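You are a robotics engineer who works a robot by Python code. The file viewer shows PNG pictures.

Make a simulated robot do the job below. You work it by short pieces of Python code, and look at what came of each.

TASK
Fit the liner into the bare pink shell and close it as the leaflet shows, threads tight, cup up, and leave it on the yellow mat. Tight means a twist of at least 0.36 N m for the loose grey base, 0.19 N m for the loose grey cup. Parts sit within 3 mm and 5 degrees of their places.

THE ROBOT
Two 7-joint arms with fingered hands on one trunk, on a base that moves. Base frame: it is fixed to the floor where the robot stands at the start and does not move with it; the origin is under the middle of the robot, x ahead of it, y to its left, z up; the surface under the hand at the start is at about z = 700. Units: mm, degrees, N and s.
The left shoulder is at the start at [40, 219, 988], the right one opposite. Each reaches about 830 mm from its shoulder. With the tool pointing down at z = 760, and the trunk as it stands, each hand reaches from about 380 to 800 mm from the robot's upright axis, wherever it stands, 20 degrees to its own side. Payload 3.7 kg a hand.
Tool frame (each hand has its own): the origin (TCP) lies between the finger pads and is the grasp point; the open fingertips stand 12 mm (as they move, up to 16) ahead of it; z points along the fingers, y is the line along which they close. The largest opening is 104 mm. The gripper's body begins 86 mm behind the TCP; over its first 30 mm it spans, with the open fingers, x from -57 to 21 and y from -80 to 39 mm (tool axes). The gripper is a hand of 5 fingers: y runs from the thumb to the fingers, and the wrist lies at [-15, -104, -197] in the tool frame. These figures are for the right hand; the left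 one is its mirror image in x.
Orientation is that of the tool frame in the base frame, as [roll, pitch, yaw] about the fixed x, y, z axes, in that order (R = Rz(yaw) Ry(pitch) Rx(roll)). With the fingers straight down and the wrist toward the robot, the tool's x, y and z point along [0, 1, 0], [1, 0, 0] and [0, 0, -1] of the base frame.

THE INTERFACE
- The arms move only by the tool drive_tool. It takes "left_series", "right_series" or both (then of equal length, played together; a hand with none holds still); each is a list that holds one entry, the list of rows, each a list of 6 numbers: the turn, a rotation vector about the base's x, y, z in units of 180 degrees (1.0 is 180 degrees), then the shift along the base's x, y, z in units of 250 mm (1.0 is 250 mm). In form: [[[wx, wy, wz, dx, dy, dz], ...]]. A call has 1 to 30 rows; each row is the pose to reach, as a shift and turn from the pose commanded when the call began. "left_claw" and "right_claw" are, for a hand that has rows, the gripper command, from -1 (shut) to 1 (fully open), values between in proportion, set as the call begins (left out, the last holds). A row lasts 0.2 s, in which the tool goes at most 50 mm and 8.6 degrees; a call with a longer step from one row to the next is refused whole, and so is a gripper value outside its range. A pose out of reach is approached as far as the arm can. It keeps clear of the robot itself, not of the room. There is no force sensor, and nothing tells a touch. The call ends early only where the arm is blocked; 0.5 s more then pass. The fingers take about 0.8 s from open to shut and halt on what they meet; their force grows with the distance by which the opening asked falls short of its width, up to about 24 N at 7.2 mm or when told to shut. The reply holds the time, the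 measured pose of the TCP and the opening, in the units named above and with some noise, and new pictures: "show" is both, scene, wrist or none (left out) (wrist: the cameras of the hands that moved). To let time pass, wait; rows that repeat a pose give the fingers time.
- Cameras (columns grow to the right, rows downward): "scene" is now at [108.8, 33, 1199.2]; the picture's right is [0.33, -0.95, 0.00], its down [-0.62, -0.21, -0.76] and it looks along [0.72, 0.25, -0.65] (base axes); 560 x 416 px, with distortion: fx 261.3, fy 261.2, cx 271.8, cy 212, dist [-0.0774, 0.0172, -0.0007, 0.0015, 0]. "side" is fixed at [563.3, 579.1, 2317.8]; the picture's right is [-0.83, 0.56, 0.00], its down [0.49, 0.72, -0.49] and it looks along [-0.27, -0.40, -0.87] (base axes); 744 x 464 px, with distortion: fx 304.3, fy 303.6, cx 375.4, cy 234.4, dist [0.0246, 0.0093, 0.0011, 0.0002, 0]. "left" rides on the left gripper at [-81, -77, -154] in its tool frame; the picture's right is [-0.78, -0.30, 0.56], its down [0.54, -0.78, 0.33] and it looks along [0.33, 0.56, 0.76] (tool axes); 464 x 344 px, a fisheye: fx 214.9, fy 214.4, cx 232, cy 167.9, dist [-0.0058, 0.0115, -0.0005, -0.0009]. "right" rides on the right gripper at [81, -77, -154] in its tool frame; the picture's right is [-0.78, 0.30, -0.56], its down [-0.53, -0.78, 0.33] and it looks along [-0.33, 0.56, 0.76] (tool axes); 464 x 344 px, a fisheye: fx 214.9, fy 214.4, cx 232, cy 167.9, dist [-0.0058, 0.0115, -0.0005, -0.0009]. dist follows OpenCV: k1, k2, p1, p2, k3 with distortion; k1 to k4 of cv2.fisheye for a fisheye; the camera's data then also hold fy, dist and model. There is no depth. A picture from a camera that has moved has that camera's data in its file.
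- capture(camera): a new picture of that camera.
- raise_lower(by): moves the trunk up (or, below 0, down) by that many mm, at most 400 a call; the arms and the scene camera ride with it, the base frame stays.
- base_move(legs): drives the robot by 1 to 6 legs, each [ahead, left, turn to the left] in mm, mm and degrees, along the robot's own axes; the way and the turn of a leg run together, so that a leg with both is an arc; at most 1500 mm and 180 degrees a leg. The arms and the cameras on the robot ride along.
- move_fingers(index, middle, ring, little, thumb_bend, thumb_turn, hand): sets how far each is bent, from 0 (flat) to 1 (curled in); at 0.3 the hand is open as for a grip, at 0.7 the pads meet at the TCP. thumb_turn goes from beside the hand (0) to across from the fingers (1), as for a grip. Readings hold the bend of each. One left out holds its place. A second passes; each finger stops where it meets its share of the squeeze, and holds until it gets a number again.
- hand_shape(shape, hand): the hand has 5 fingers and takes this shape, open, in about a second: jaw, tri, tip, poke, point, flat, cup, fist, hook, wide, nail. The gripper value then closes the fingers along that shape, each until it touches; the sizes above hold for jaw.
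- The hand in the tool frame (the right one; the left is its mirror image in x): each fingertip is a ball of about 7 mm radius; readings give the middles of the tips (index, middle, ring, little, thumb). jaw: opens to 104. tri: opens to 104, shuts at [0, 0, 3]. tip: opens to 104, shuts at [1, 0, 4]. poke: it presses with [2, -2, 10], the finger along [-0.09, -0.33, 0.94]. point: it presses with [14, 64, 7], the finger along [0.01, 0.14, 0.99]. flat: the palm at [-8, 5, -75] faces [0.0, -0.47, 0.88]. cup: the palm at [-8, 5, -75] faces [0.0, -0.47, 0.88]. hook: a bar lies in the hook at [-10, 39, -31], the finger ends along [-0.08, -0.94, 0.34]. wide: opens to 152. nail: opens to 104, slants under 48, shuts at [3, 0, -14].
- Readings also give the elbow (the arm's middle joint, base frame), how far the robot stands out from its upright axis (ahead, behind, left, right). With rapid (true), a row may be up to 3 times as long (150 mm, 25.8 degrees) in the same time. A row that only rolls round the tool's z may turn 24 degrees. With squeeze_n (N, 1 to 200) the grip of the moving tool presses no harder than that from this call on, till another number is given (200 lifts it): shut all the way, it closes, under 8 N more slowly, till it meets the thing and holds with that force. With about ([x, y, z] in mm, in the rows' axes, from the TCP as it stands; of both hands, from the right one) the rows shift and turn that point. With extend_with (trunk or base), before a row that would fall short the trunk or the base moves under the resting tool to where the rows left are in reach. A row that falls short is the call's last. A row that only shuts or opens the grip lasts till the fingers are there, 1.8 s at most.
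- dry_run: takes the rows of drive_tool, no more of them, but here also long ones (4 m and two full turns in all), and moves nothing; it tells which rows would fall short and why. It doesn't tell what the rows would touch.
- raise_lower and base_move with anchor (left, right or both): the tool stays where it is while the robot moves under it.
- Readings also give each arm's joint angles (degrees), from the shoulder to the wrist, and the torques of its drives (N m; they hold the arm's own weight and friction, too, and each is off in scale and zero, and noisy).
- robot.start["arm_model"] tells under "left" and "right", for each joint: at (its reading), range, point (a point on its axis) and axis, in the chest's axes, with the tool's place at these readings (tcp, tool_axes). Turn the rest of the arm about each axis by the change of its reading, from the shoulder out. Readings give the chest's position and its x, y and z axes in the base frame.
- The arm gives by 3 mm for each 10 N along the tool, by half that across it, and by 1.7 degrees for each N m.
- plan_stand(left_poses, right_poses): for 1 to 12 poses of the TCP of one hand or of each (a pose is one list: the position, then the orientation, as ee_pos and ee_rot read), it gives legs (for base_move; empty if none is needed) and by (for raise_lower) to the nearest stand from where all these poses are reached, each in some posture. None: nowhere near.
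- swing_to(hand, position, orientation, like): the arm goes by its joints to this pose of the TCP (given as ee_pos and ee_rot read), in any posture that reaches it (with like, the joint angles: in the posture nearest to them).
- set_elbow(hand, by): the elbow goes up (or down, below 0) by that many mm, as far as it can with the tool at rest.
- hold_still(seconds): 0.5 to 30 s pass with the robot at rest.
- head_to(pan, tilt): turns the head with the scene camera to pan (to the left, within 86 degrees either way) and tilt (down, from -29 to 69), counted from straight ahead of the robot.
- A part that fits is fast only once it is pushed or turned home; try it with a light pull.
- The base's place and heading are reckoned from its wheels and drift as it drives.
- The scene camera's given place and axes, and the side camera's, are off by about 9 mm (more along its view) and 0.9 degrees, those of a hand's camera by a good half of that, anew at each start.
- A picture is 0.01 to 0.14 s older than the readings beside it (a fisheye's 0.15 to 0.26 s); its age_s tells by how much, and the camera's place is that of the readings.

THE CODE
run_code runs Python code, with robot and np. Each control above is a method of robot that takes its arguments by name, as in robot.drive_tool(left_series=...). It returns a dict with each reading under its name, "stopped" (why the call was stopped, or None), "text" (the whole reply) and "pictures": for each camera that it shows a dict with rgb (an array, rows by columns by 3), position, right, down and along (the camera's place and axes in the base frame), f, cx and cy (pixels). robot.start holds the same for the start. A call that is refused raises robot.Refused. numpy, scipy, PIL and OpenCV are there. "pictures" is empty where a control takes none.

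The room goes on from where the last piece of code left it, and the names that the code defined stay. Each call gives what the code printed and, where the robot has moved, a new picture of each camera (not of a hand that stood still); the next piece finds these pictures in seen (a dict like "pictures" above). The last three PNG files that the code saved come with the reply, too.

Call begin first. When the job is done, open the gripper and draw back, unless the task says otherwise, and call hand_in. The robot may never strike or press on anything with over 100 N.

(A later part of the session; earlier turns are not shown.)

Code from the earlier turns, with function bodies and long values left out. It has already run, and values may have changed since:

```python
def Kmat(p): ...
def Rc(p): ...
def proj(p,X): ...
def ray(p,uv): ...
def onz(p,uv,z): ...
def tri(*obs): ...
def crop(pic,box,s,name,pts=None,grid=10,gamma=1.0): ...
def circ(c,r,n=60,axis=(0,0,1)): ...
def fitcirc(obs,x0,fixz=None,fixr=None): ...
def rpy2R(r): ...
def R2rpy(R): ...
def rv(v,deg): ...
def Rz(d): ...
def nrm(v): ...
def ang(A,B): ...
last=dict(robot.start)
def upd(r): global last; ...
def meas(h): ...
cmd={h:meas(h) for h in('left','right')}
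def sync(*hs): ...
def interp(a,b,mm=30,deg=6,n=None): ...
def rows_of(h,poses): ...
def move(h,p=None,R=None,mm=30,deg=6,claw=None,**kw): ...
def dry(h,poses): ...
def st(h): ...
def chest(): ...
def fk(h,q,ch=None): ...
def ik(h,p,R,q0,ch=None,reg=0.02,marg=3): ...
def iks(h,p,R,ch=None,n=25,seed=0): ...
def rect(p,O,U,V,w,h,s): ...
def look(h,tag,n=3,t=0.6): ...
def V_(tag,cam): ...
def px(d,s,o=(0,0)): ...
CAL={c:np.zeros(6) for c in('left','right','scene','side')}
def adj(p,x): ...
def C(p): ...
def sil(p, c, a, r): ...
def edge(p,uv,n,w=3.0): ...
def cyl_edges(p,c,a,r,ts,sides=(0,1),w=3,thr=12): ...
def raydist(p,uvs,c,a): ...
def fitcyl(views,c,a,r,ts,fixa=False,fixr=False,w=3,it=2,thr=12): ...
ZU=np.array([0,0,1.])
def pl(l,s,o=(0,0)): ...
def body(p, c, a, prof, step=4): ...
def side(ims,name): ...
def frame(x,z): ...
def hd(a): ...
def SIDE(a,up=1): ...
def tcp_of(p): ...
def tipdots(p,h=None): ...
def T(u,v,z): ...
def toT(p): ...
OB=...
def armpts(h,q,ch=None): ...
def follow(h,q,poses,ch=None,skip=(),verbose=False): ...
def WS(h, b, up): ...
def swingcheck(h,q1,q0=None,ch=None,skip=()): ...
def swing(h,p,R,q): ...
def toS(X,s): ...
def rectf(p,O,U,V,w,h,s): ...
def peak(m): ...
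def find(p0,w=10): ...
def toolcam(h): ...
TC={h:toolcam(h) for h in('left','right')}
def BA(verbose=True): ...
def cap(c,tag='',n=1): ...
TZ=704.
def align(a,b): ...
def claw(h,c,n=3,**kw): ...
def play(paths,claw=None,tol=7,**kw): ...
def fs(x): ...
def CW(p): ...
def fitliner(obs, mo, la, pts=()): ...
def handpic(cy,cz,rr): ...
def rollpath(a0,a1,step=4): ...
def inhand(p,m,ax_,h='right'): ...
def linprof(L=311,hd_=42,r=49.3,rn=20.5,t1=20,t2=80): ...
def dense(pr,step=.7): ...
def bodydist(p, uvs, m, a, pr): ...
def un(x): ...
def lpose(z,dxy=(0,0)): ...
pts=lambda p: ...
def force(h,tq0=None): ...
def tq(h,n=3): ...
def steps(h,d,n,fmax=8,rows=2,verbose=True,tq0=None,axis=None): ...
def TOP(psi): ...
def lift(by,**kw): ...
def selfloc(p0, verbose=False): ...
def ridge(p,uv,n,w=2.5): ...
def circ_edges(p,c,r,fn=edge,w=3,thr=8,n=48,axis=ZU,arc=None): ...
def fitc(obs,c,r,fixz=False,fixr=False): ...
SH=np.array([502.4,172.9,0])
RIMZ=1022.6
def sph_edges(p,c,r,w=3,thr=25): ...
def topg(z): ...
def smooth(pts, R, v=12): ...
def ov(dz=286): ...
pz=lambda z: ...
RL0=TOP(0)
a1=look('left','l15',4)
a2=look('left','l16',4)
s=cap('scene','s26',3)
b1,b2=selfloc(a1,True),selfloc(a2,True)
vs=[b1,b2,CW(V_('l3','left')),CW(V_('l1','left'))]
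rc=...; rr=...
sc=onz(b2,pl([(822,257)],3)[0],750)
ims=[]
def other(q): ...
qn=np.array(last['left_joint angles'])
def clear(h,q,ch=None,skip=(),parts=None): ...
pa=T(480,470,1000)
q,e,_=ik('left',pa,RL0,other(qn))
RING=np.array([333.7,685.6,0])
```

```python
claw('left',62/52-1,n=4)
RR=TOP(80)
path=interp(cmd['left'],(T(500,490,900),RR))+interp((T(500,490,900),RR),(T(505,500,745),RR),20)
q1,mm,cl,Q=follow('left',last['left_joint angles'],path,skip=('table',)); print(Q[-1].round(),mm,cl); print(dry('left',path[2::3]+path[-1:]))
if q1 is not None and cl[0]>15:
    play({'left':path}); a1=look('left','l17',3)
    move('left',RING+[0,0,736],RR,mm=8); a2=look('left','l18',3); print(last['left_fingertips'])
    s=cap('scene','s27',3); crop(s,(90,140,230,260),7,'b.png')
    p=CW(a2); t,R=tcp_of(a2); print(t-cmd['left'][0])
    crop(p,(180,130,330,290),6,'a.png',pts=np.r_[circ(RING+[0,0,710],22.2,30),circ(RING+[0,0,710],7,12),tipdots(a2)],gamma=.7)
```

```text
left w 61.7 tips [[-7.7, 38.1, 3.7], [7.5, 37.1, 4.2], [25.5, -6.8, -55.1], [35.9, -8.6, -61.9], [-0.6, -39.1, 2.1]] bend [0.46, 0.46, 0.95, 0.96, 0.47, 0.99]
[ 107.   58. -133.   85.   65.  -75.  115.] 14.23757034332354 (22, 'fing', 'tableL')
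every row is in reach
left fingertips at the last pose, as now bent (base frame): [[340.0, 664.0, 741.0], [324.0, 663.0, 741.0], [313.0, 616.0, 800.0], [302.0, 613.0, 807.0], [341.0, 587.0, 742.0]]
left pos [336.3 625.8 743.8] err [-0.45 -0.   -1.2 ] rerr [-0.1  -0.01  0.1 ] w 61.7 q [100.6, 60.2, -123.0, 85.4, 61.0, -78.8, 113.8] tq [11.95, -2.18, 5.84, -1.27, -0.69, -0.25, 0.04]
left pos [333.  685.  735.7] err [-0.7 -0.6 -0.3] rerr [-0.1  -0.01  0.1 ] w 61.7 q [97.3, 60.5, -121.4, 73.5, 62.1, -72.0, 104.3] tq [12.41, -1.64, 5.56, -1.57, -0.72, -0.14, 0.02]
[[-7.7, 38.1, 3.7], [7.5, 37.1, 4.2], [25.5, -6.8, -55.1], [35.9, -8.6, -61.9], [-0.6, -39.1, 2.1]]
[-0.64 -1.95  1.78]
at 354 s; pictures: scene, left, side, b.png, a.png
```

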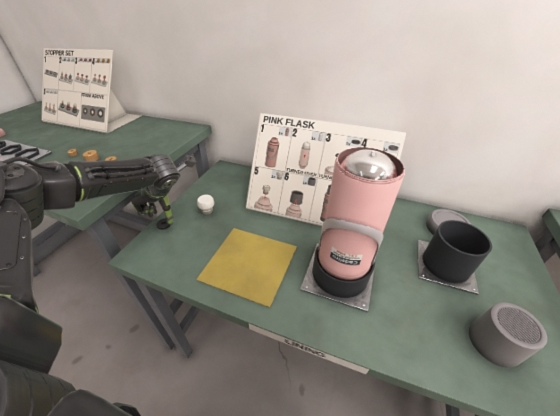

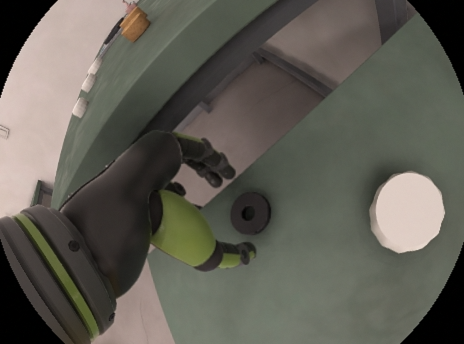

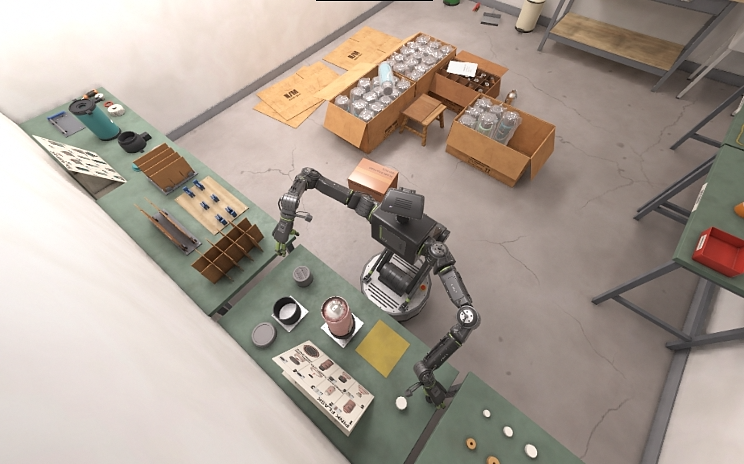

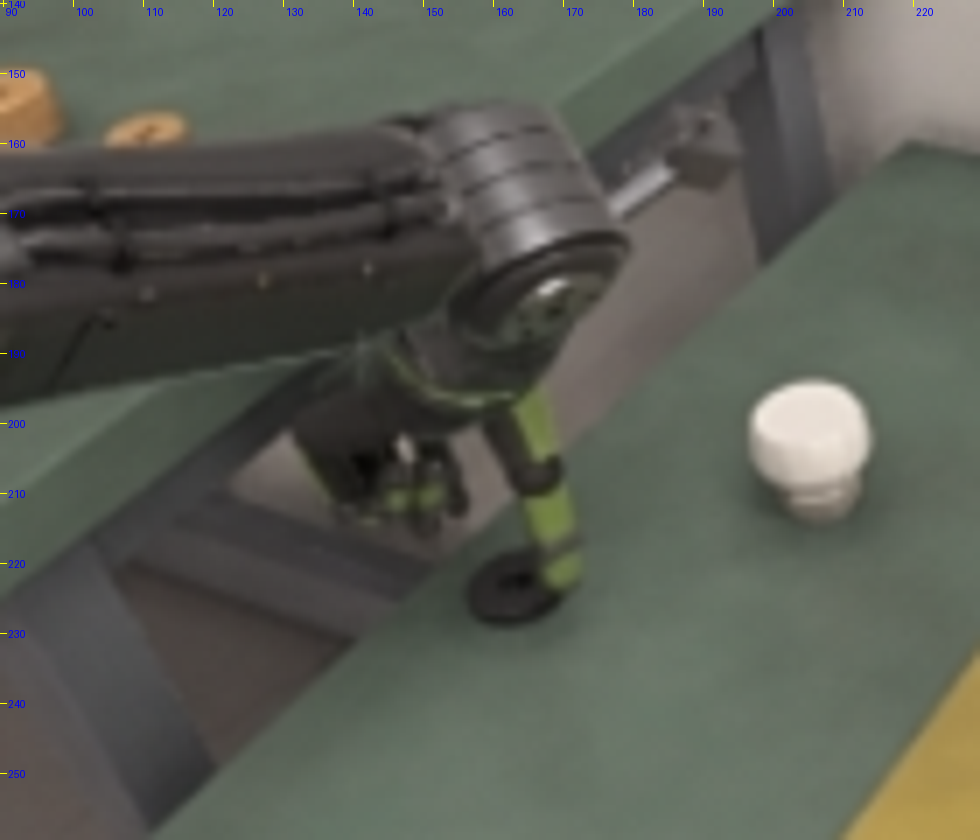

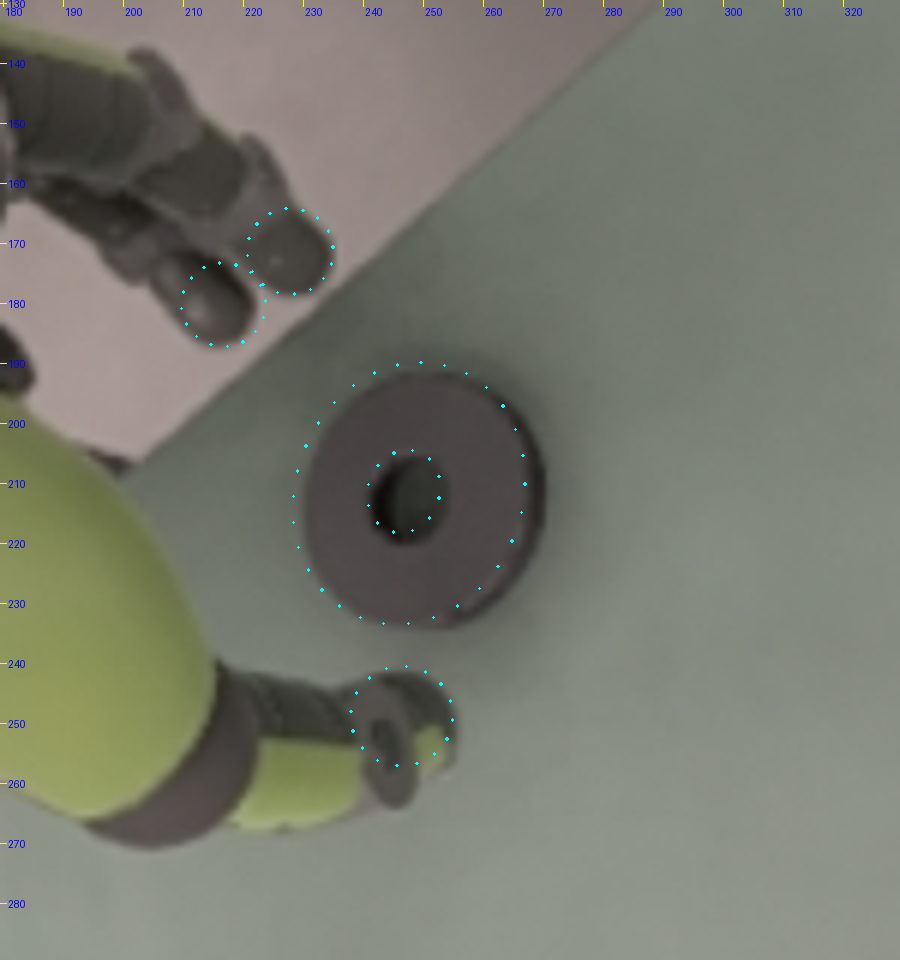

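```python
RR2=RR@rv([1,0,0],-1.2); print([ (RR2@np.array(t))[2] for t in([-7.7,38.1,3.7],[0,-39.1,2.1])])
move('left',RING+[0.5,0,722],RR2,mm=4); T0=tq('left',2)
steps('left',[0,0,-1.2],10,fmax=2.5,tq0=T0)
```

```text
[np.float64(-2.901282331301023), np.float64(-2.918388052736437)]
[334.2 685.6 720.8] err [0.1 0.8 1.1] F [ 0.2  0.2 -0.3] M [-0.02  0.    0.02] w 61.7
[334.2 685.6 719.6] err [-1.6  0.2  0. ] F [-2.5 -0.9  1.5] M [-0.04 -0.41 -0.27] w 61.7
[334.2 685.6 718.4] err [-0.2  0.3 -0.4] F [ 1.6  1.4 -1. ] M [-0.26  0.27  0.09] w 61.7
[334.2 685.6 717.2] err [-0.3  0.2  0.9] F [-0.7  0.   1.2] M [-0.2  -0.05 -0.05] w 61.7
[334.2 685.6 716. ] err [-0.4  0.3  0.4] F [ 0.1 -0.8  0.7] M [0.06 0.08 0.1 ] w 61.7
[334.2 685.6 714.8] err [-0.4  0.1 -0.8] F [-2.1 -1.   1.3] M [-0.01 -0.33 -0.21] w 61.7
[334.2 685.6 713.6] err [ 0.7  0.3 -0.6] F [-2.4 -1.2  1.5] M [-0.02 -0.39 -0.23] w 61.7
[334.2 685.6 712.4] err [-0.3  0.5  0.6] F [-1.6 -0.3  1.5] M [-0.16 -0.24 -0.18] w 61.7
[334.2 685.6 711.2] err [-0.6  0.5  1.4] F [ 1.  -0.7  1.9] M [0.25 0.05 0.1 ] w 61.8
[334.2 685.6 710. ] err [0.2 0.6 2.5] F [-1.7 -1.5  5.6] M [ 0.17 -0.37 -0.13] w 62.4
at 366 s; pictures: scene, left, side
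```

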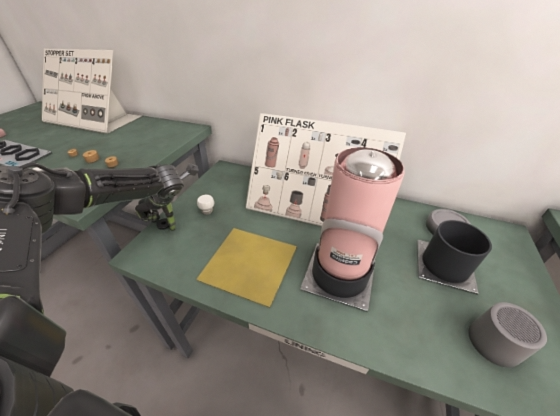

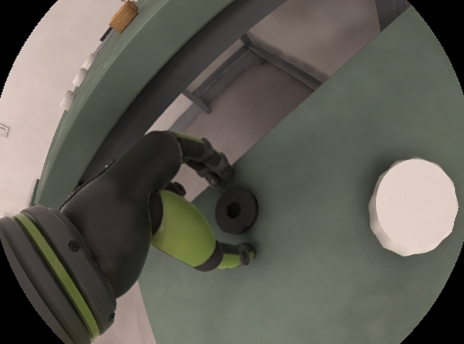

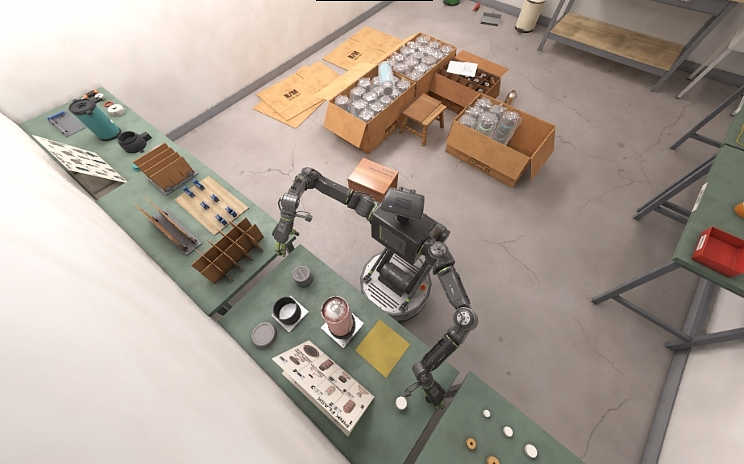

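```python
move('left',RING+[0.5,0,712.5],RR2,mm=2)
claw('left',50/52-1,n=3,squeeze_n=7); claw('left',-1,n=8,squeeze_n=7); st('left')
a0=cap('left','ring0',3)
move('left',RING+[0.5,0,730],RR2,mm=4); a1=look('left','ring1',3); print(last['left_fingertips'])
def ringfit(p,c0,h='left',r=22.2,rh=7.):
    # pose of a held ring's top face in the tool frame, from its outer and hole edges
    q=dict(adj(TC[h],CAL[h])); q['rgb']=p['rgb']; return q
q0=ringfit(a0,None); q1=ringfit(a1,None)
side([crop(q,(195,165,280,260),8,None,pts=np.r_[circ([0,-.5,3.5],22.2,30),circ([0,-.5,3.5],7,12)],gamma=.6) for q in(q0,q1)],'a.png')
```

```text
left w 50.0 tips [[-7.8, 32.0, 3.8], [7.7, 32.4, 4.4], [25.5, -6.8, -55.1], [35.9, -8.6, -61.9], [0.4, -33.7, 2.4]] bend [0.5, 0.51, 0.95, 0.96, 0.51, 1.0]
left w 35.6 tips [[-8.2, 23.9, 4.0], [7.5, 24.4, 3.2], [25.2, -6.8, -62.3], [35.7, -6.1, -68.0], [-0.5, -27.1, 3.3]] bend [0.57, 0.57, 1.0, 1.0, 0.56, 1.0]
left pos [334.9 684.6 714.8] err [ 0.7 -1.   2.3] rerr [-0. -0.  0.] w 35.6 q [93.5, 58.8, -121.7, 71.8, 60.3, -69.4, 107.3] tq [11.6, -0.53, 4.82, -1.58, -0.61, -0.24, 0.04]
left pos [332.8 685.6 730.5] err [-1.4  0.   0.5] rerr [-0.01  0.1   0.1 ] w 0.0 q [95.4, 59.9, -120.9, 73.2, 60.2, -71.5, 106.0] tq [12.22, -1.56, 5.49, -1.54, -0.73, -0.15, 0.03]
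[[-9.2, 3.7, 4.8], [8.7, 4.0, 4.1], [25.2, -6.8, -54.5], [35.8, -7.6, -60.5], [-0.4, -7.8, 2.0]]
at 376 s; pictures: scene, left, side, a.png
```

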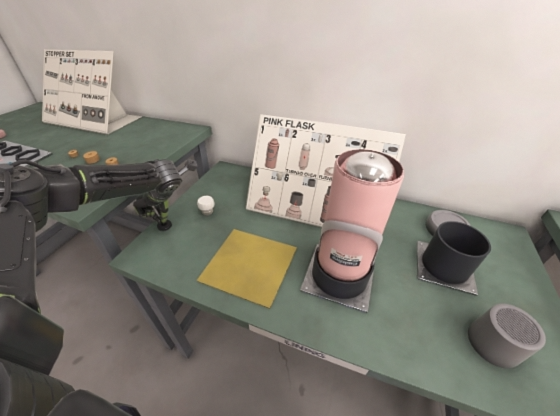

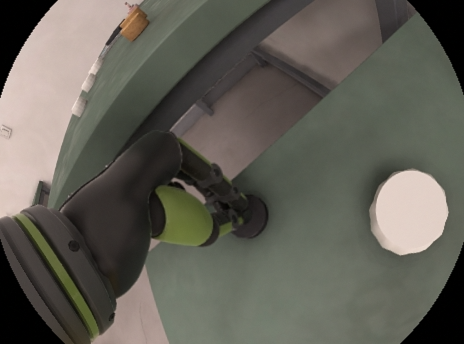

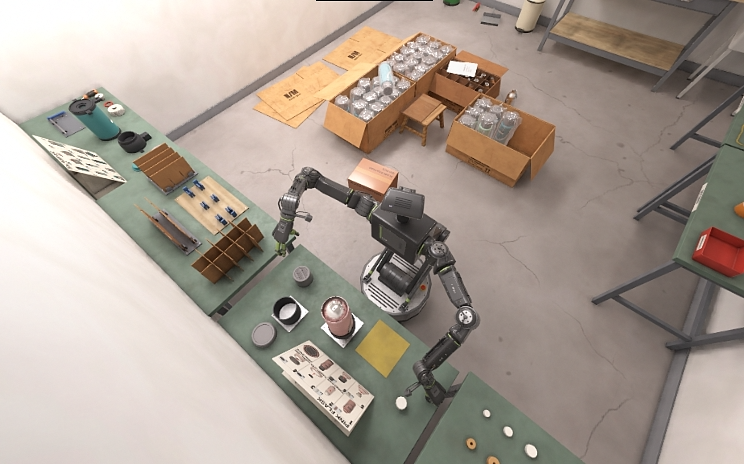

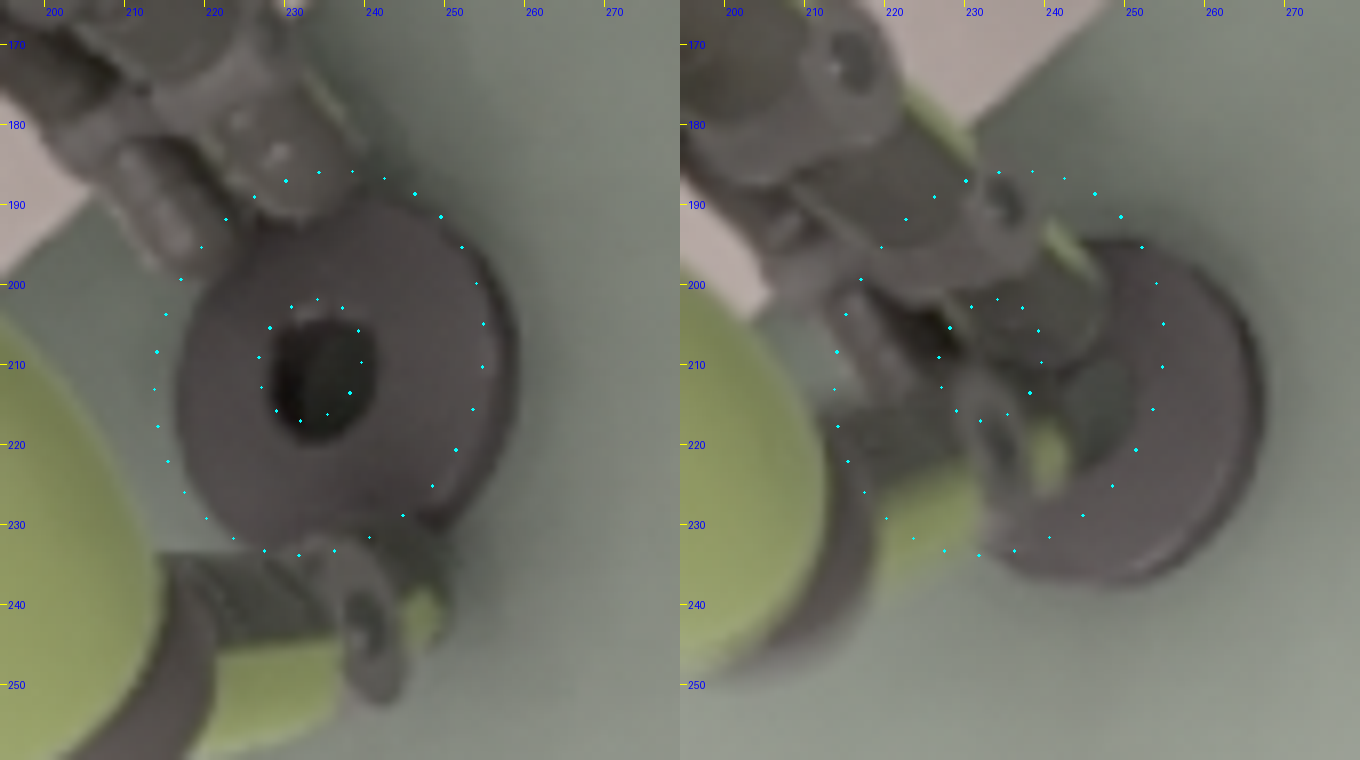

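```python
move('left',T(505,500,745),RR,mm=10)
upd(robot.hand_shape(shape='nail',hand='left')); print(last['left_fingertips'])
for w in(60,54,48,44,40,30): claw('left',w/52-1,n=4)
claw('left',54/52-1,n=4)
a1=look('left','ring2',3); p=CW(a1); RING2=onz(p,proj(p,RING+[0,0,709])[0],709)
c,rr,rep=fitc([(p,circ_edges(p,RING+[0,0,708.5],22.2,edge,4,10,arc=lambda X:(X-RING)[:2]@(p['position']-RING)[:2]<0))],RING+[0,0,708.5],22.2,fixz=True,fixr=True); print(c,rep)
crop(p,(150,100,330,290),5,'a.png',pts=np.r_[circ(c,22.2,30),circ(c,7,12),tipdots(a1)],gamma=.7)
```

```text
[[-1.0, 57.4, 2.5], [9.0, -5.3, -45.9], [24.9, -6.3, -59.5], [36.6, -7.9, -64.8], [-0.3, -52.6, 3.6]]
left w 59.3 tips [[0.3, 37.4, -4.8], [7.1, -4.4, -46.8], [24.6, -6.0, -55.6], [36.2, -7.6, -62.6], [-0.5, -38.4, -6.6]] bend [0.5, 0.93, 0.95, 0.96, 0.38, 1.0]
left w 54.8 tips [[0.5, 34.1, -9.0], [8.4, -3.8, -46.5], [24.6, -6.0, -55.6], [36.3, -7.9, -61.5], [-0.2, -35.6, -9.8]] bend [0.55, 0.93, 0.95, 0.96, 0.38, 1.0]
left w 47.7 tips [[-0.7, 32.2, -14.2], [8.4, -3.8, -46.5], [24.6, -6.0, -55.6], [37.7, -8.4, -60.6], [-1.6, -31.0, -14.0]] bend [0.59, 0.93, 0.95, 0.96, 0.39, 1.0]
left w 44.6 tips [[-1.6, 29.2, -14.5], [8.4, -3.8, -46.5], [24.6, -6.0, -55.6], [36.4, -8.5, -61.3], [-1.6, -29.7, -15.2]] bend [0.62, 0.93, 0.95, 0.96, 0.4, 1.0]
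left w 40.6 tips [[-1.1, 27.6, -14.6], [8.4, -3.8, -46.5], [24.6, -6.0, -55.6], [36.4, -8.5, -61.3], [-2.6, -27.5, -15.7]] bend [0.65, 0.93, 0.95, 0.96, 0.42, 1.0]
left w 29.4 tips [[-2.3, 21.9, -14.1], [8.4, -3.8, -46.5], [24.6, -6.0, -55.6], [35.8, -7.6, -62.6], [-2.1, -22.6, -14.0]] bend [0.7, 0.93, 0.95, 0.96, 0.5, 1.0]
left w 53.8 tips [[-0.8, 34.1, -10.0], [8.4, -3.8, -46.5], [24.6, -6.0, -55.6], [35.8, -7.6, -62.6], [0.3, -35.2, -10.2]] bend [0.55, 0.93, 0.95, 0.96, 0.38, 1.0]
left pos [337.2 625.8 745.9] err [ 0.45 -0.    0.9 ] rerr [ 0.02 -0.2   0.  ] w 53.8 q [100.4, 60.5, -122.4, 85.6, 60.5, -79.1, 113.7] tq [11.93, -2.09, 5.84, -1.24, -0.7, -0.23, 0.04]
[334.28 681.21 708.5 ] [(24, 0.14)]
at 392 s; pictures: scene, left, side, a.png
```

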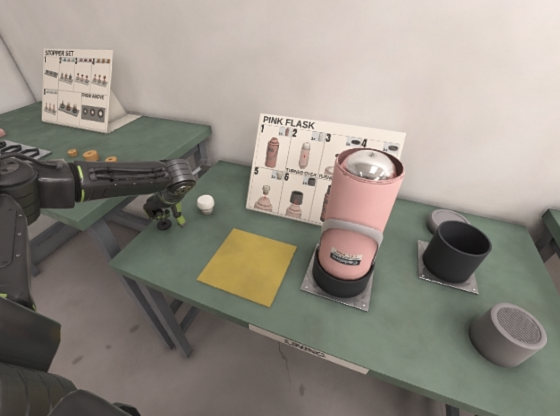

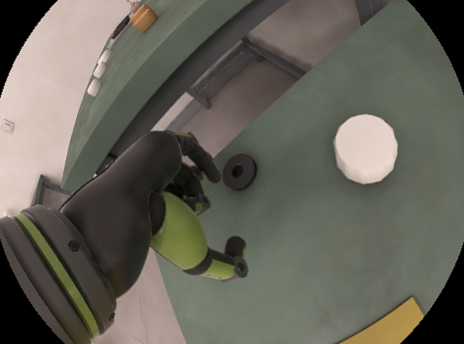

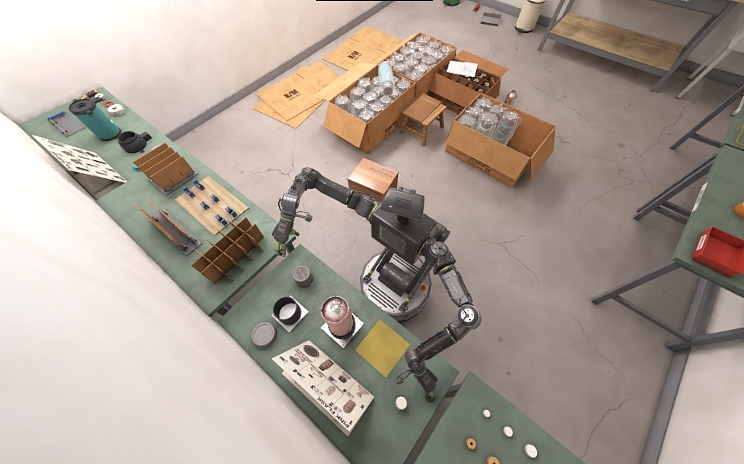

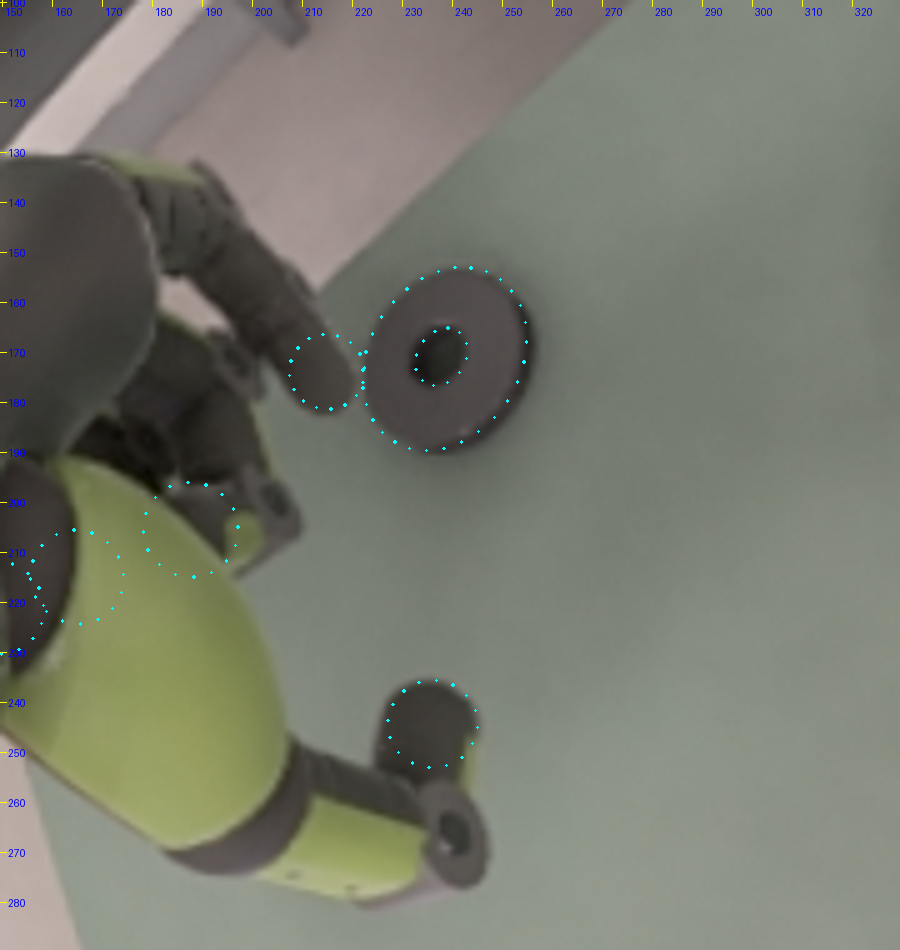

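```python
def ring_in_tool(a,guess,z=708.5):
    p=CW(a); c=np.array([guess[0],guess[1],z])
    for it in range(2): c,_,rep=fitc([(p,circ_edges(p,c,22.2,edge,3.5,10,arc=lambda X:(X-c)[:2]@(p['position']-c)[:2]<3)),],c,22.2,fixz=True,fixr=True)
    t,R=tcp_of(a); return c,R.T@(c-t),rep
RING=np.array([334.3,682.5,0]); nx=np.array([-1.2,0,0])
move('left',RING+[0,0,722]-RR@nx,RR,mm=8); a=look('left','ring3',3); c,ct,rep=ring_in_tool(a,RING); print(c,ct,rep)
move('left',cmd['left'][0]+RR@((ct-nx)*[1,1,0])+[0,0,-14],RR,mm=4); T0=tq('left',2)
steps('left',[0,0,-1.3],10,fmax=3,tq0=T0)
a=cap('left','ring4',3); c,ct,rep=ring_in_tool(a,c); print(c,ct,rep)
crop(CW(a),(180,150,280,270),8,'a.png',pts=np.r_[circ(c,22.2,30),circ(c,7,12)],gamma=.6)
```

```text
left pos [333.2 684.1 724.3] err [0.09 1.75 2.3 ] rerr [-0.01  0.1   0.  ] w 53.8 q [95.4, 60.1, -121.3, 73.1, 61.4, -70.8, 105.5] tq [12.63, -0.97, 5.32, -1.58, -0.69, -0.17, 0.04]
[333.25 682.89 708.5 ] [-1.24 -0.55 16.21] [(24, 0.11)]
[333.2 681.8 706.7] err [0.8 0.2 0.1] F [-2.7 -1.   1.3] M [-0.   -0.47 -0.27] w 53.8
[333.2 681.8 705.4] err [-0.3 -0.2  0.4] F [-1.1  0.9  1.5] M [-0.44 -0.13 -0.1 ] w 53.8
[333.2 681.8 704.1] err [1.2 0.1 0.8] F [-2.3 -1.4  0.9] M [ 0.24 -0.42 -0.17] w 53.8
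[333.2 681.8 702.8] err [1.2 0.5 0.9] F [-3.2 -2.   1.6] M [ 0.35 -0.59 -0.27] w 53.8
[333.2 681.8 701.5] err [ 0.9 -0.4  0.2] F [ 2.7  2.  -2.1] M [-0.26  0.48  0.23] w 53.8
[333.2 681.8 700.2] err [ 0.5 -1.4  1.3] F [-2.6 -1.5  1.6] M [ 0.07 -0.41 -0.25] w 53.8
[333.2 681.8 698.9] err [-0.  -0.2  0.5] F [-0.9 -0.1  0.9] M [-0.13 -0.16 -0.11] w 53.8
[333.2 681.8 697.6] err [0.6 0.8 0.8] F [3.  0.9 1.3] M [-0.18  0.52  0.27] w 53.8
[333.2 681.8 696.3] err [0.1 1.2 2.8] F [-1.2 -1.7  3.8] M [ 0.14 -0.26 -0.16] w 53.8
[335.05 682.05 708.5 ] [ -2.07   0.02 -10.49] [(17, 0.14)]
at 408 s; pictures: scene, left, side, a.png
```

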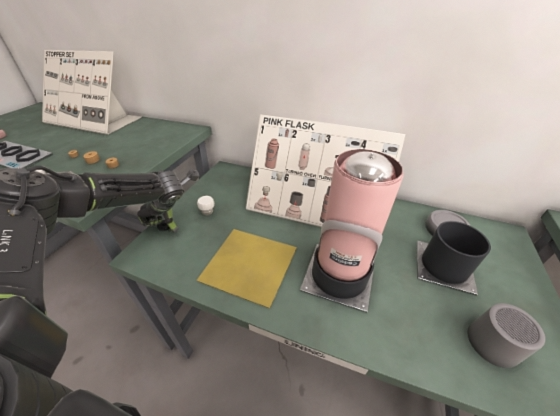

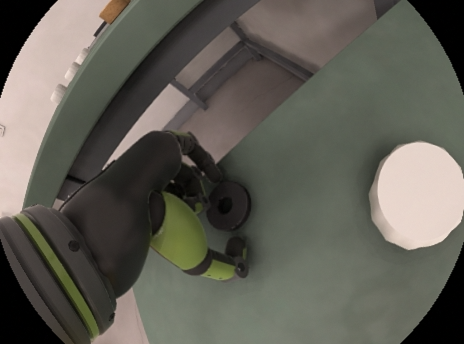

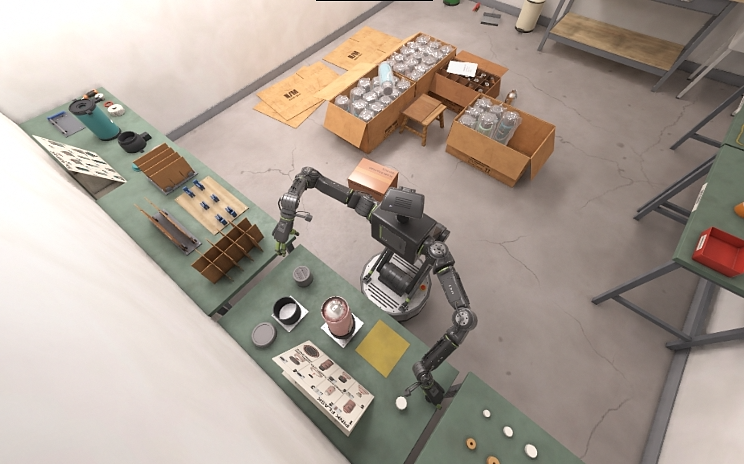

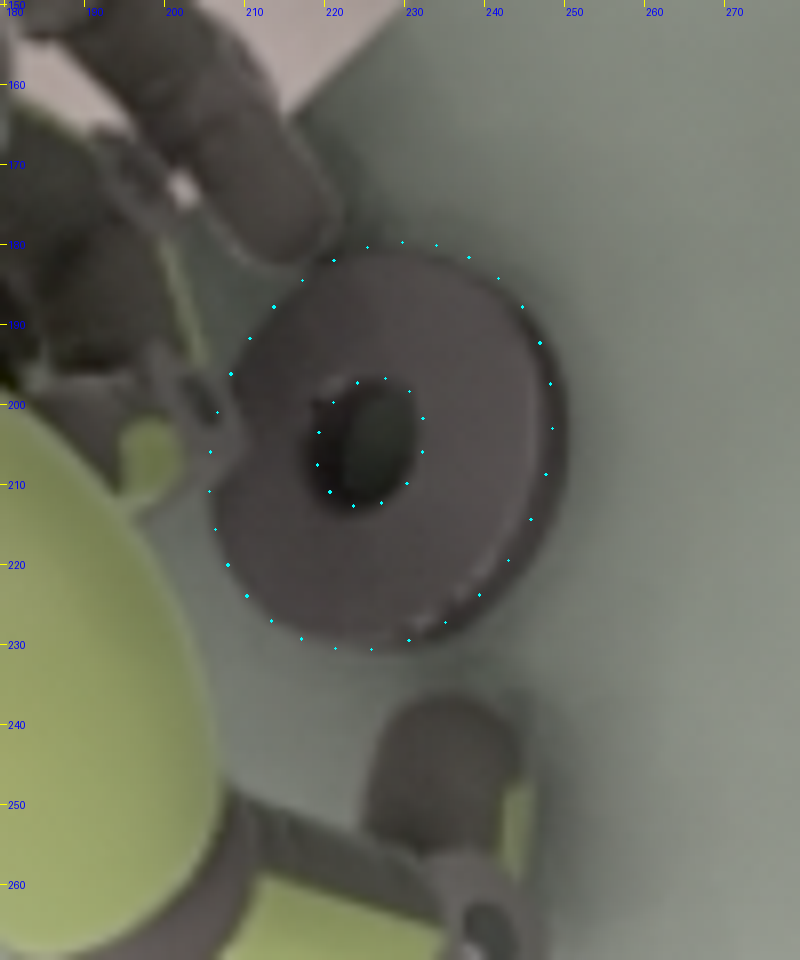

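```python
claw('left',49/52-1,n=3,squeeze_n=5)
steps('left',[0,0,-1],7,fmax=3,tq0=T0)
claw('left',-1,n=7,squeeze_n=5); st('left'); print(force('left',T0)); a0=cap('left','ring5',3)
move('left',cmd['left'][0]+[0,0,16],mm=4); a1=look('left','ring6',3); print(last['left_fingertips'])
side([crop(ringfit(q,None),(185,155,275,265),7,None,pts=np.r_[circ([-1.5,0,-14],22.2,30),circ([-1.5,0,-14],7,12)],gamma=.6) for q in(a0,a1)],'a.png')
```

```text
left w 52.7 tips [[-0.4, 29.3, -11.3], [8.5, -4.1, -53.4], [24.1, -6.7, -62.4], [36.5, -7.7, -67.3], [0.1, -28.8, -11.6]] bend [0.6, 0.98, 0.99, 1.0, 0.38, 1.0]
[333.2 681.8 695.3] err [-0.5  1.1  0.5] F [-3.2 -2.1  2.2] M [ 0.39 -0.6  -0.25] w 40.0
[333.2 681.8 694.3] err [ 0.6  1.3 -1.2] F [ 1.3 -0.1  0.5] M [-0.08  0.33  0.22] w 40.8
[333.2 681.8 693.3] err [1.6 0.2 1.2] F [0.2 1.  0.9] M [-0.29  0.03 -0.02] w 40.8
[333.2 681.8 692.3] err [1.1 0.8 0.8] F [-1.9 -1.   2.8] M [ 0.16 -0.21 -0.09] w 40.9
[333.2 681.8 691.3] err [ 2.  -0.7  2.5] F [2.5 1.4 1.7] M [-0.05  0.41  0.2 ] w 41.4
[333.2 681.8 690.3] err [ 1.5 -0.5  3.1] F [-1.6 -2.2  5.8] M [ 0.46 -0.49 -0.22] w 41.4
left w 40.3 tips [[-0.9, 27.4, -14.7], [8.9, -3.5, -57.4], [25.0, -4.9, -64.5], [37.3, -6.3, -69.3], [-1.7, -27.1, -14.7]] bend [0.65, 1.0, 1.0, 1.0, 0.44, 1.0]
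left pos [333.9 682.7 692.6] err [0.68 0.89 2.3 ] rerr [ 0.14 -0.29  0.  ] w 40.3 q [90.9, 57.8, -122.2, 70.1, 61.0, -66.6, 108.3] tq [10.57, -0.25, 4.03, -1.05, -0.11, -0.15, -0.03]
[1.05 0.22 4.07 0.15 0.11 0.06]
left pos [331.8 683.1 705.9] err [-1.42  1.29 -0.4 ] rerr [-0.09 -0.11 -0.  ] w 40.1 q [92.6, 59.0, -121.5, 71.7, 61.0, -68.5, 107.2] tq [12.27, -1.2, 5.38, -1.68, -0.69, -0.17, 0.04]
[[-0.9, 27.4, -14.7], [8.9, -3.5, -57.4], [25.0, -4.9, -64.5], [37.3, -6.3, -69.3], [-1.7, -27.1, -14.7]]
at 421 s; pictures: scene, left, side, a.png
```

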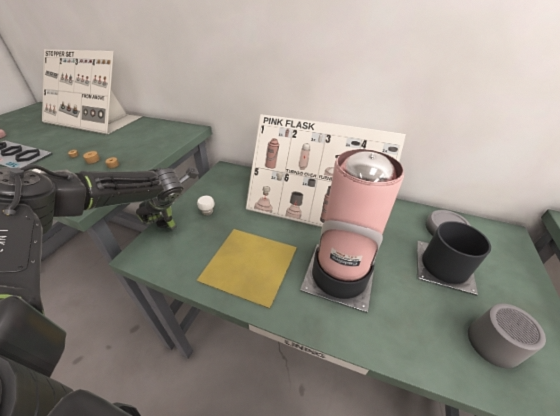

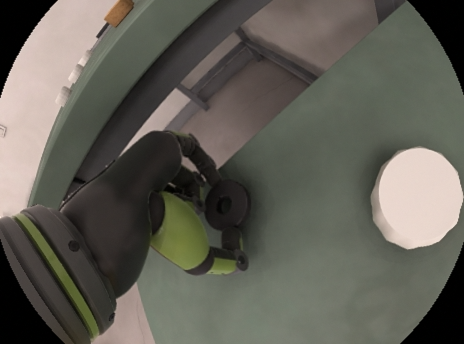

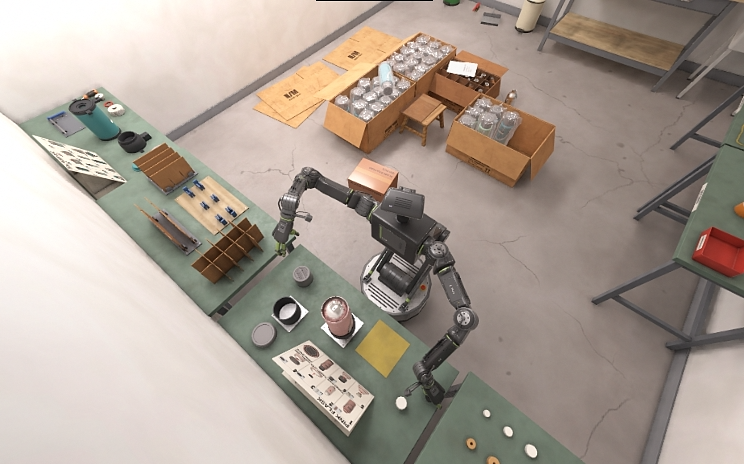

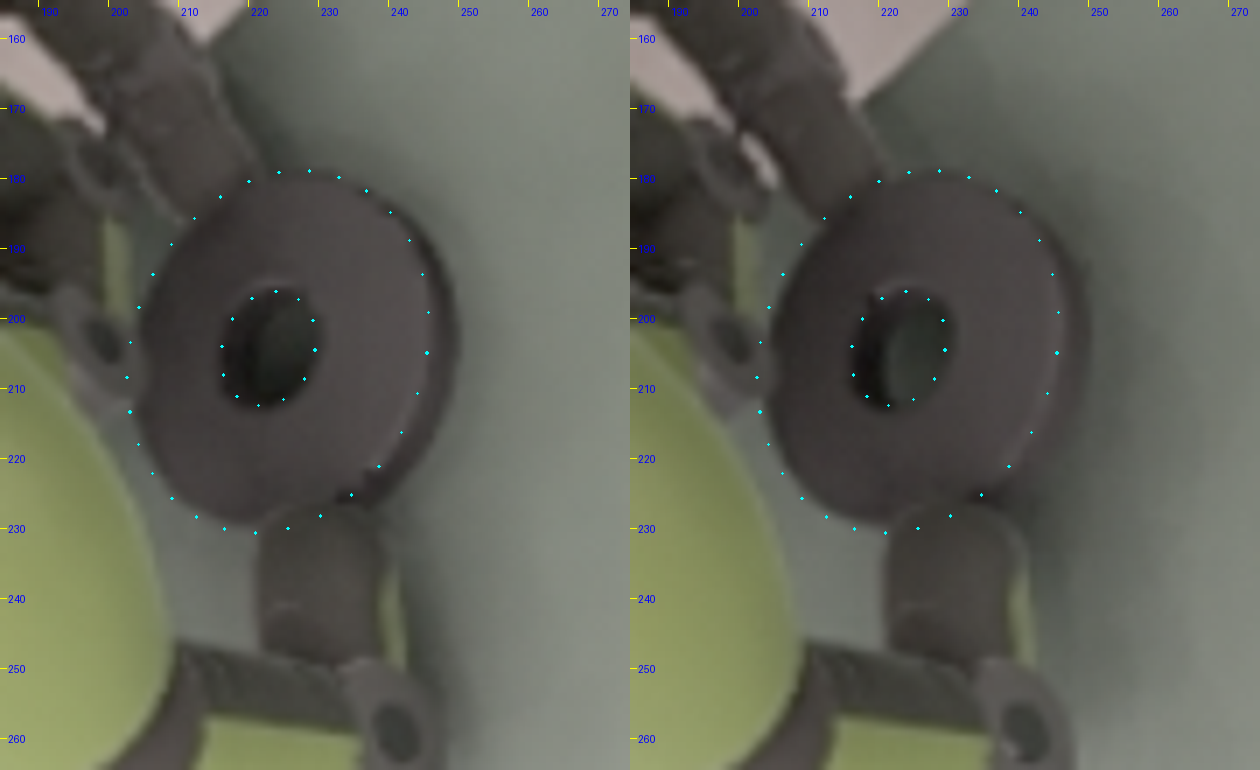

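```python
RP=TOP(-10)
path=interp(cmd['left'],(RING+[0,0,722],RR),8)+interp((RING+[0,0,722],RR),(T(500,490,735),RR),12)+interp((T(500,490,735),RR),(T(490,460,900),RR),20)+interp((T(490,460,900),RR),(T(500,300,1090),RP),20,5)+interp((T(500,300,1090),RP),(SH+T(0,70,1090),RP),20)
print(dry('left',path[3::4]+path[-1:]))
play({'left':path}); a1=look('left','l19',4)
upd(robot.head_to(pan=0,tilt=30))
move('right',SH+T(-20,-190,1040),TOP(20),mm=25); r1=look('right','r15',4); s=cap('scene','s28',4)
c=SH+[0,0,RIMZ]; ims=[]; vs=[selfloc(a1,True),selfloc(r1,True),selfloc(s,True)]
for p in vs:
    u=proj(p,c+[0,0,12])[0].astype(int); k=30; ims.append(crop(p,(u[0]-k,u[1]-k,u[0]+k,u[1]+k),10,None,pts=np.r_[circ(c,56.9,40),[c+[0,0,z] for z in(0,10,20,30)]]))
side(ims,'a.png')
```

```text
every row is in reach
left fingertips at the last pose, as now bent (base frame): [[508.0, 241.0, 1104.0], [478.0, 248.0, 1147.0], [474.0, 264.0, 1154.0], [471.0, 276.0, 1160.0], [454.0, 235.0, 1105.0]]
left pos [ 481.4  240.1 1091.1] err [-0.53  0.26  1.1 ] rerr [-0.1  -0.01  0.1 ] w 40.2 q [127.7, 29.4, -96.8, 86.2, 94.6, -78.9, 48.6] tq [13.65, -0.69, 5.92, -3.04, -0.56, 0.54, 0.01]
right pos [ 538.3  -14.9 1039.1] err [-0.52 -0.25 -0.9 ] rerr [ 0.14 -0.02 -0.  ] w 97.9 q [126.0, 46.3, -100.5, 98.7, 96.8, -70.5, 34.1] tq [12.56, -2.51, 5.79, -2.5, -0.46, 0.46, -0.04]
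l19 7 [-0.09 -0.01  0.1   0.01 -0.02  0.05]
r15 8 [ 0.33  0.04 -1.58 -0.03 -0.04  0.03]
s28 19 [ 0.07  0.15 -0.07 -0.03  0.01 -0.01]
at 441 s; pictures: scene, right, left, side, a.png
```

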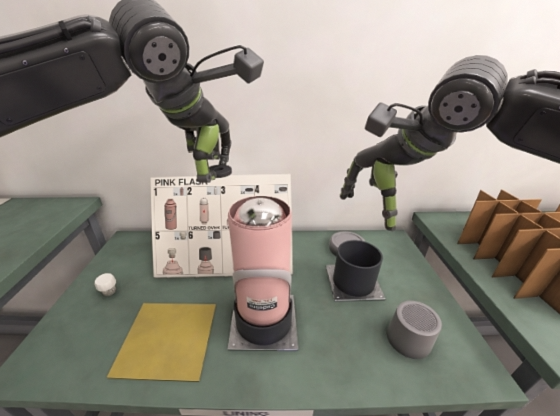

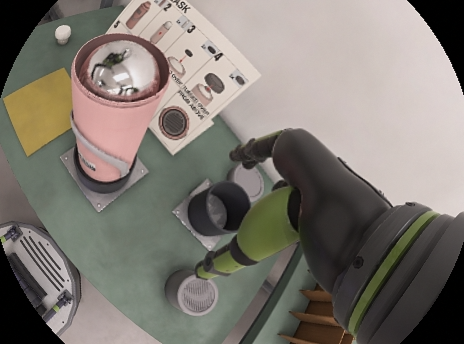

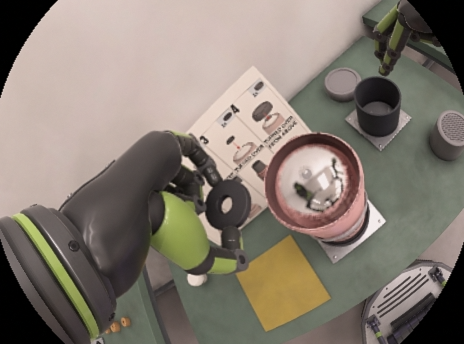

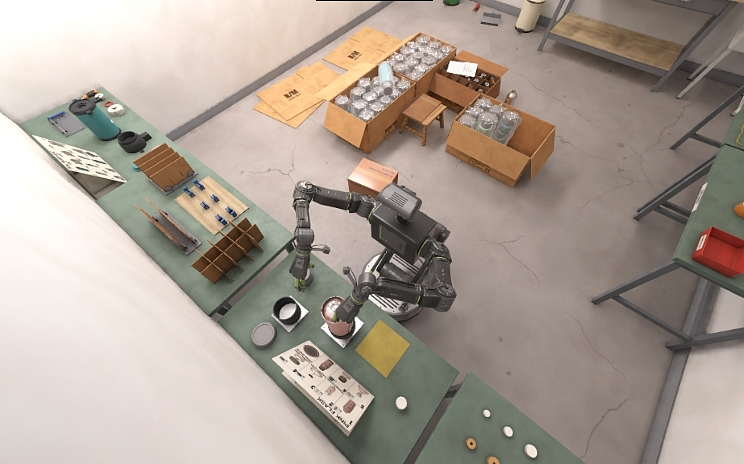

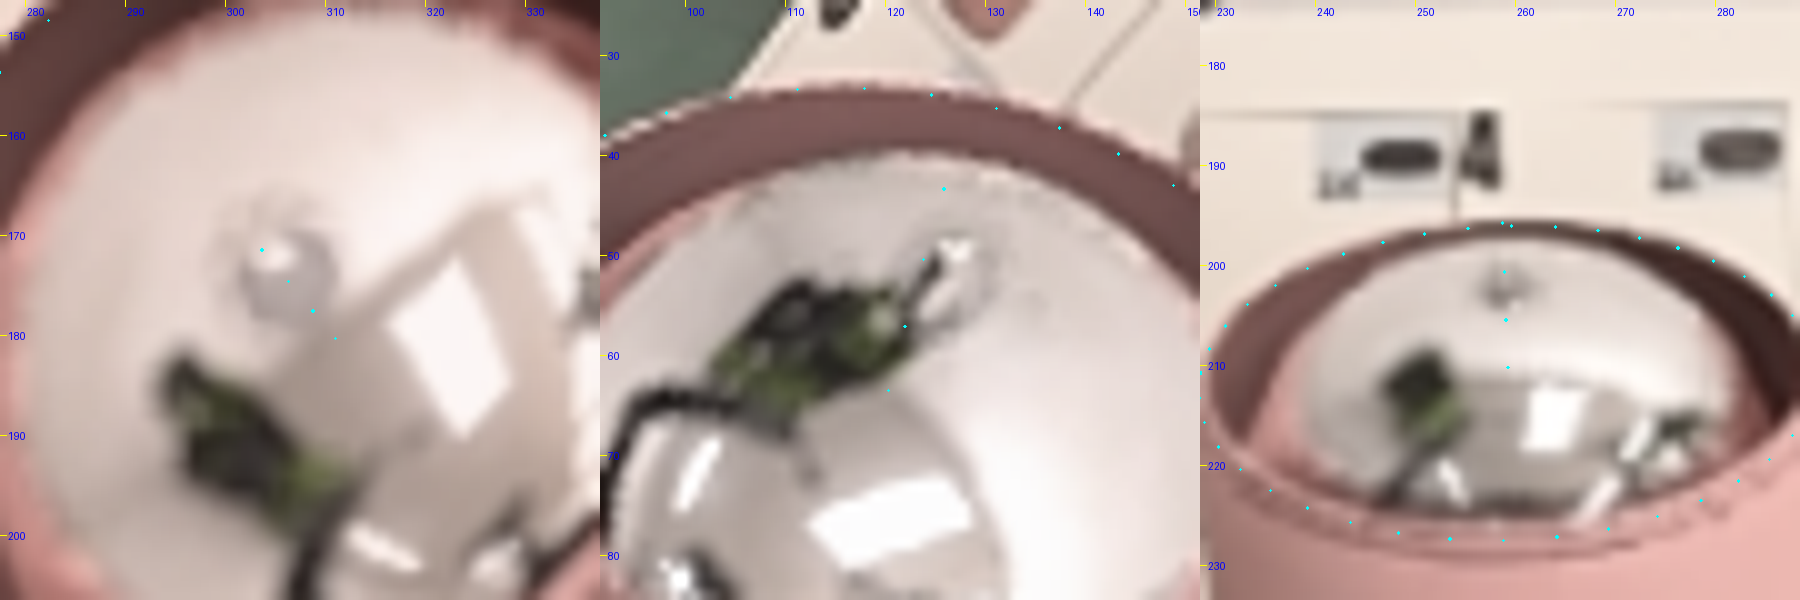

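```python
pb,e=tri((vs[0],(306.2,174.2)),(vs[1],(125.3,53.3)),(vs[2],(258,202.5))); print('base',pb,e)
pt,e=tri((vs[0],(304.6,171.6)),(vs[1],(127,49.3))); print('tip',pt,e)
c,r=SH+[0,0,RIMZ],56.9
for it in range(2): c,r,rep=fitc([(p,circ_edges(p,c,r,ridge,3,4)) for p in vs],c,r)
print(c,r,rep); print(fitcyl(vs[1:],[c[0],c[1],960],ZU,60,np.arange(-50,45,8),w=3,it=2,fixr=True))
q=ringfit(a1,None); ct=np.array([-1.9,0,-13.7])
E=circ_edges(q,ct,22.2,edge,3,12,arc=lambda X:(X-ct)[:2]@(q['position']-ct)[:2]<3); print(fitc([(q,E)],ct,22.2,fixz=True,fixr=True))
PIP=np.array([pb[0],pb[1],0])
def rp(zb,d=(0,0)): return PIP+[d[0],d[1],zb]-RP@(ct+[0,0,6])
move('left',rp(1075),RP,mm=12); move('left',rp(1052),RP,mm=5); a=look('left','ring7',4); r1=cap('right','r16',4); s=cap('scene','s29',3)
def ringov():
    t,R=tcp_of(a); cc=t+R@ct; ims=[]
    for p in(CW(a),selfloc(r1),selfloc(s)):
        u=proj(p,cc)[0].astype(int); k=36; ims.append(crop(p,(u[0]-k,max(0,u[1]-k),u[0]+k,max(0,u[1]-k)+2*k),8.5,None,pts=np.r_[circ(cc,22.2,30),circ(cc,7,10),[PIP+[0,0,z] for z in(1034,1038,1042,1046)]],gamma=.8))
    side(ims,'a.png'); print(cc)
ringov()
```

```text
base [ 505.44  174.62 1036.81] [array([-0.9,  0.4]), array([-0.3, -0.2]), array([0.7, 0.1])]
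tip [ 505.85  173.26 1043.64] [array([0., 0.]), array([ 0., -0.])]
[ 505.91  173.86 1023.07] 57.0425681948425 [(37, 0.41), (42, 0.19), (48, 0.39)]
(array([506.01, 173.46, 960.  ]), array([0., 0., 1.]), 60, [(23, 0.28), (22, 0.37)])
(array([ -3.18,  -0.39, -13.7 ]), 22.2, [(23, 0.15)])
left pos [ 506.   177.4 1044.9] err [0.79 0.9  0.6 ] rerr [-0.2  -0.02  0.1 ] w 40.2 q [123.9, 20.9, -98.7, 86.3, 90.4, -74.8, 57.7] tq [14.23, 0.35, 6.2, -3.22, -0.6, 0.44, 0.04]
[ 506.76  175.11 1059.31]
at 449 s; pictures: scene, left, side, a.png
```

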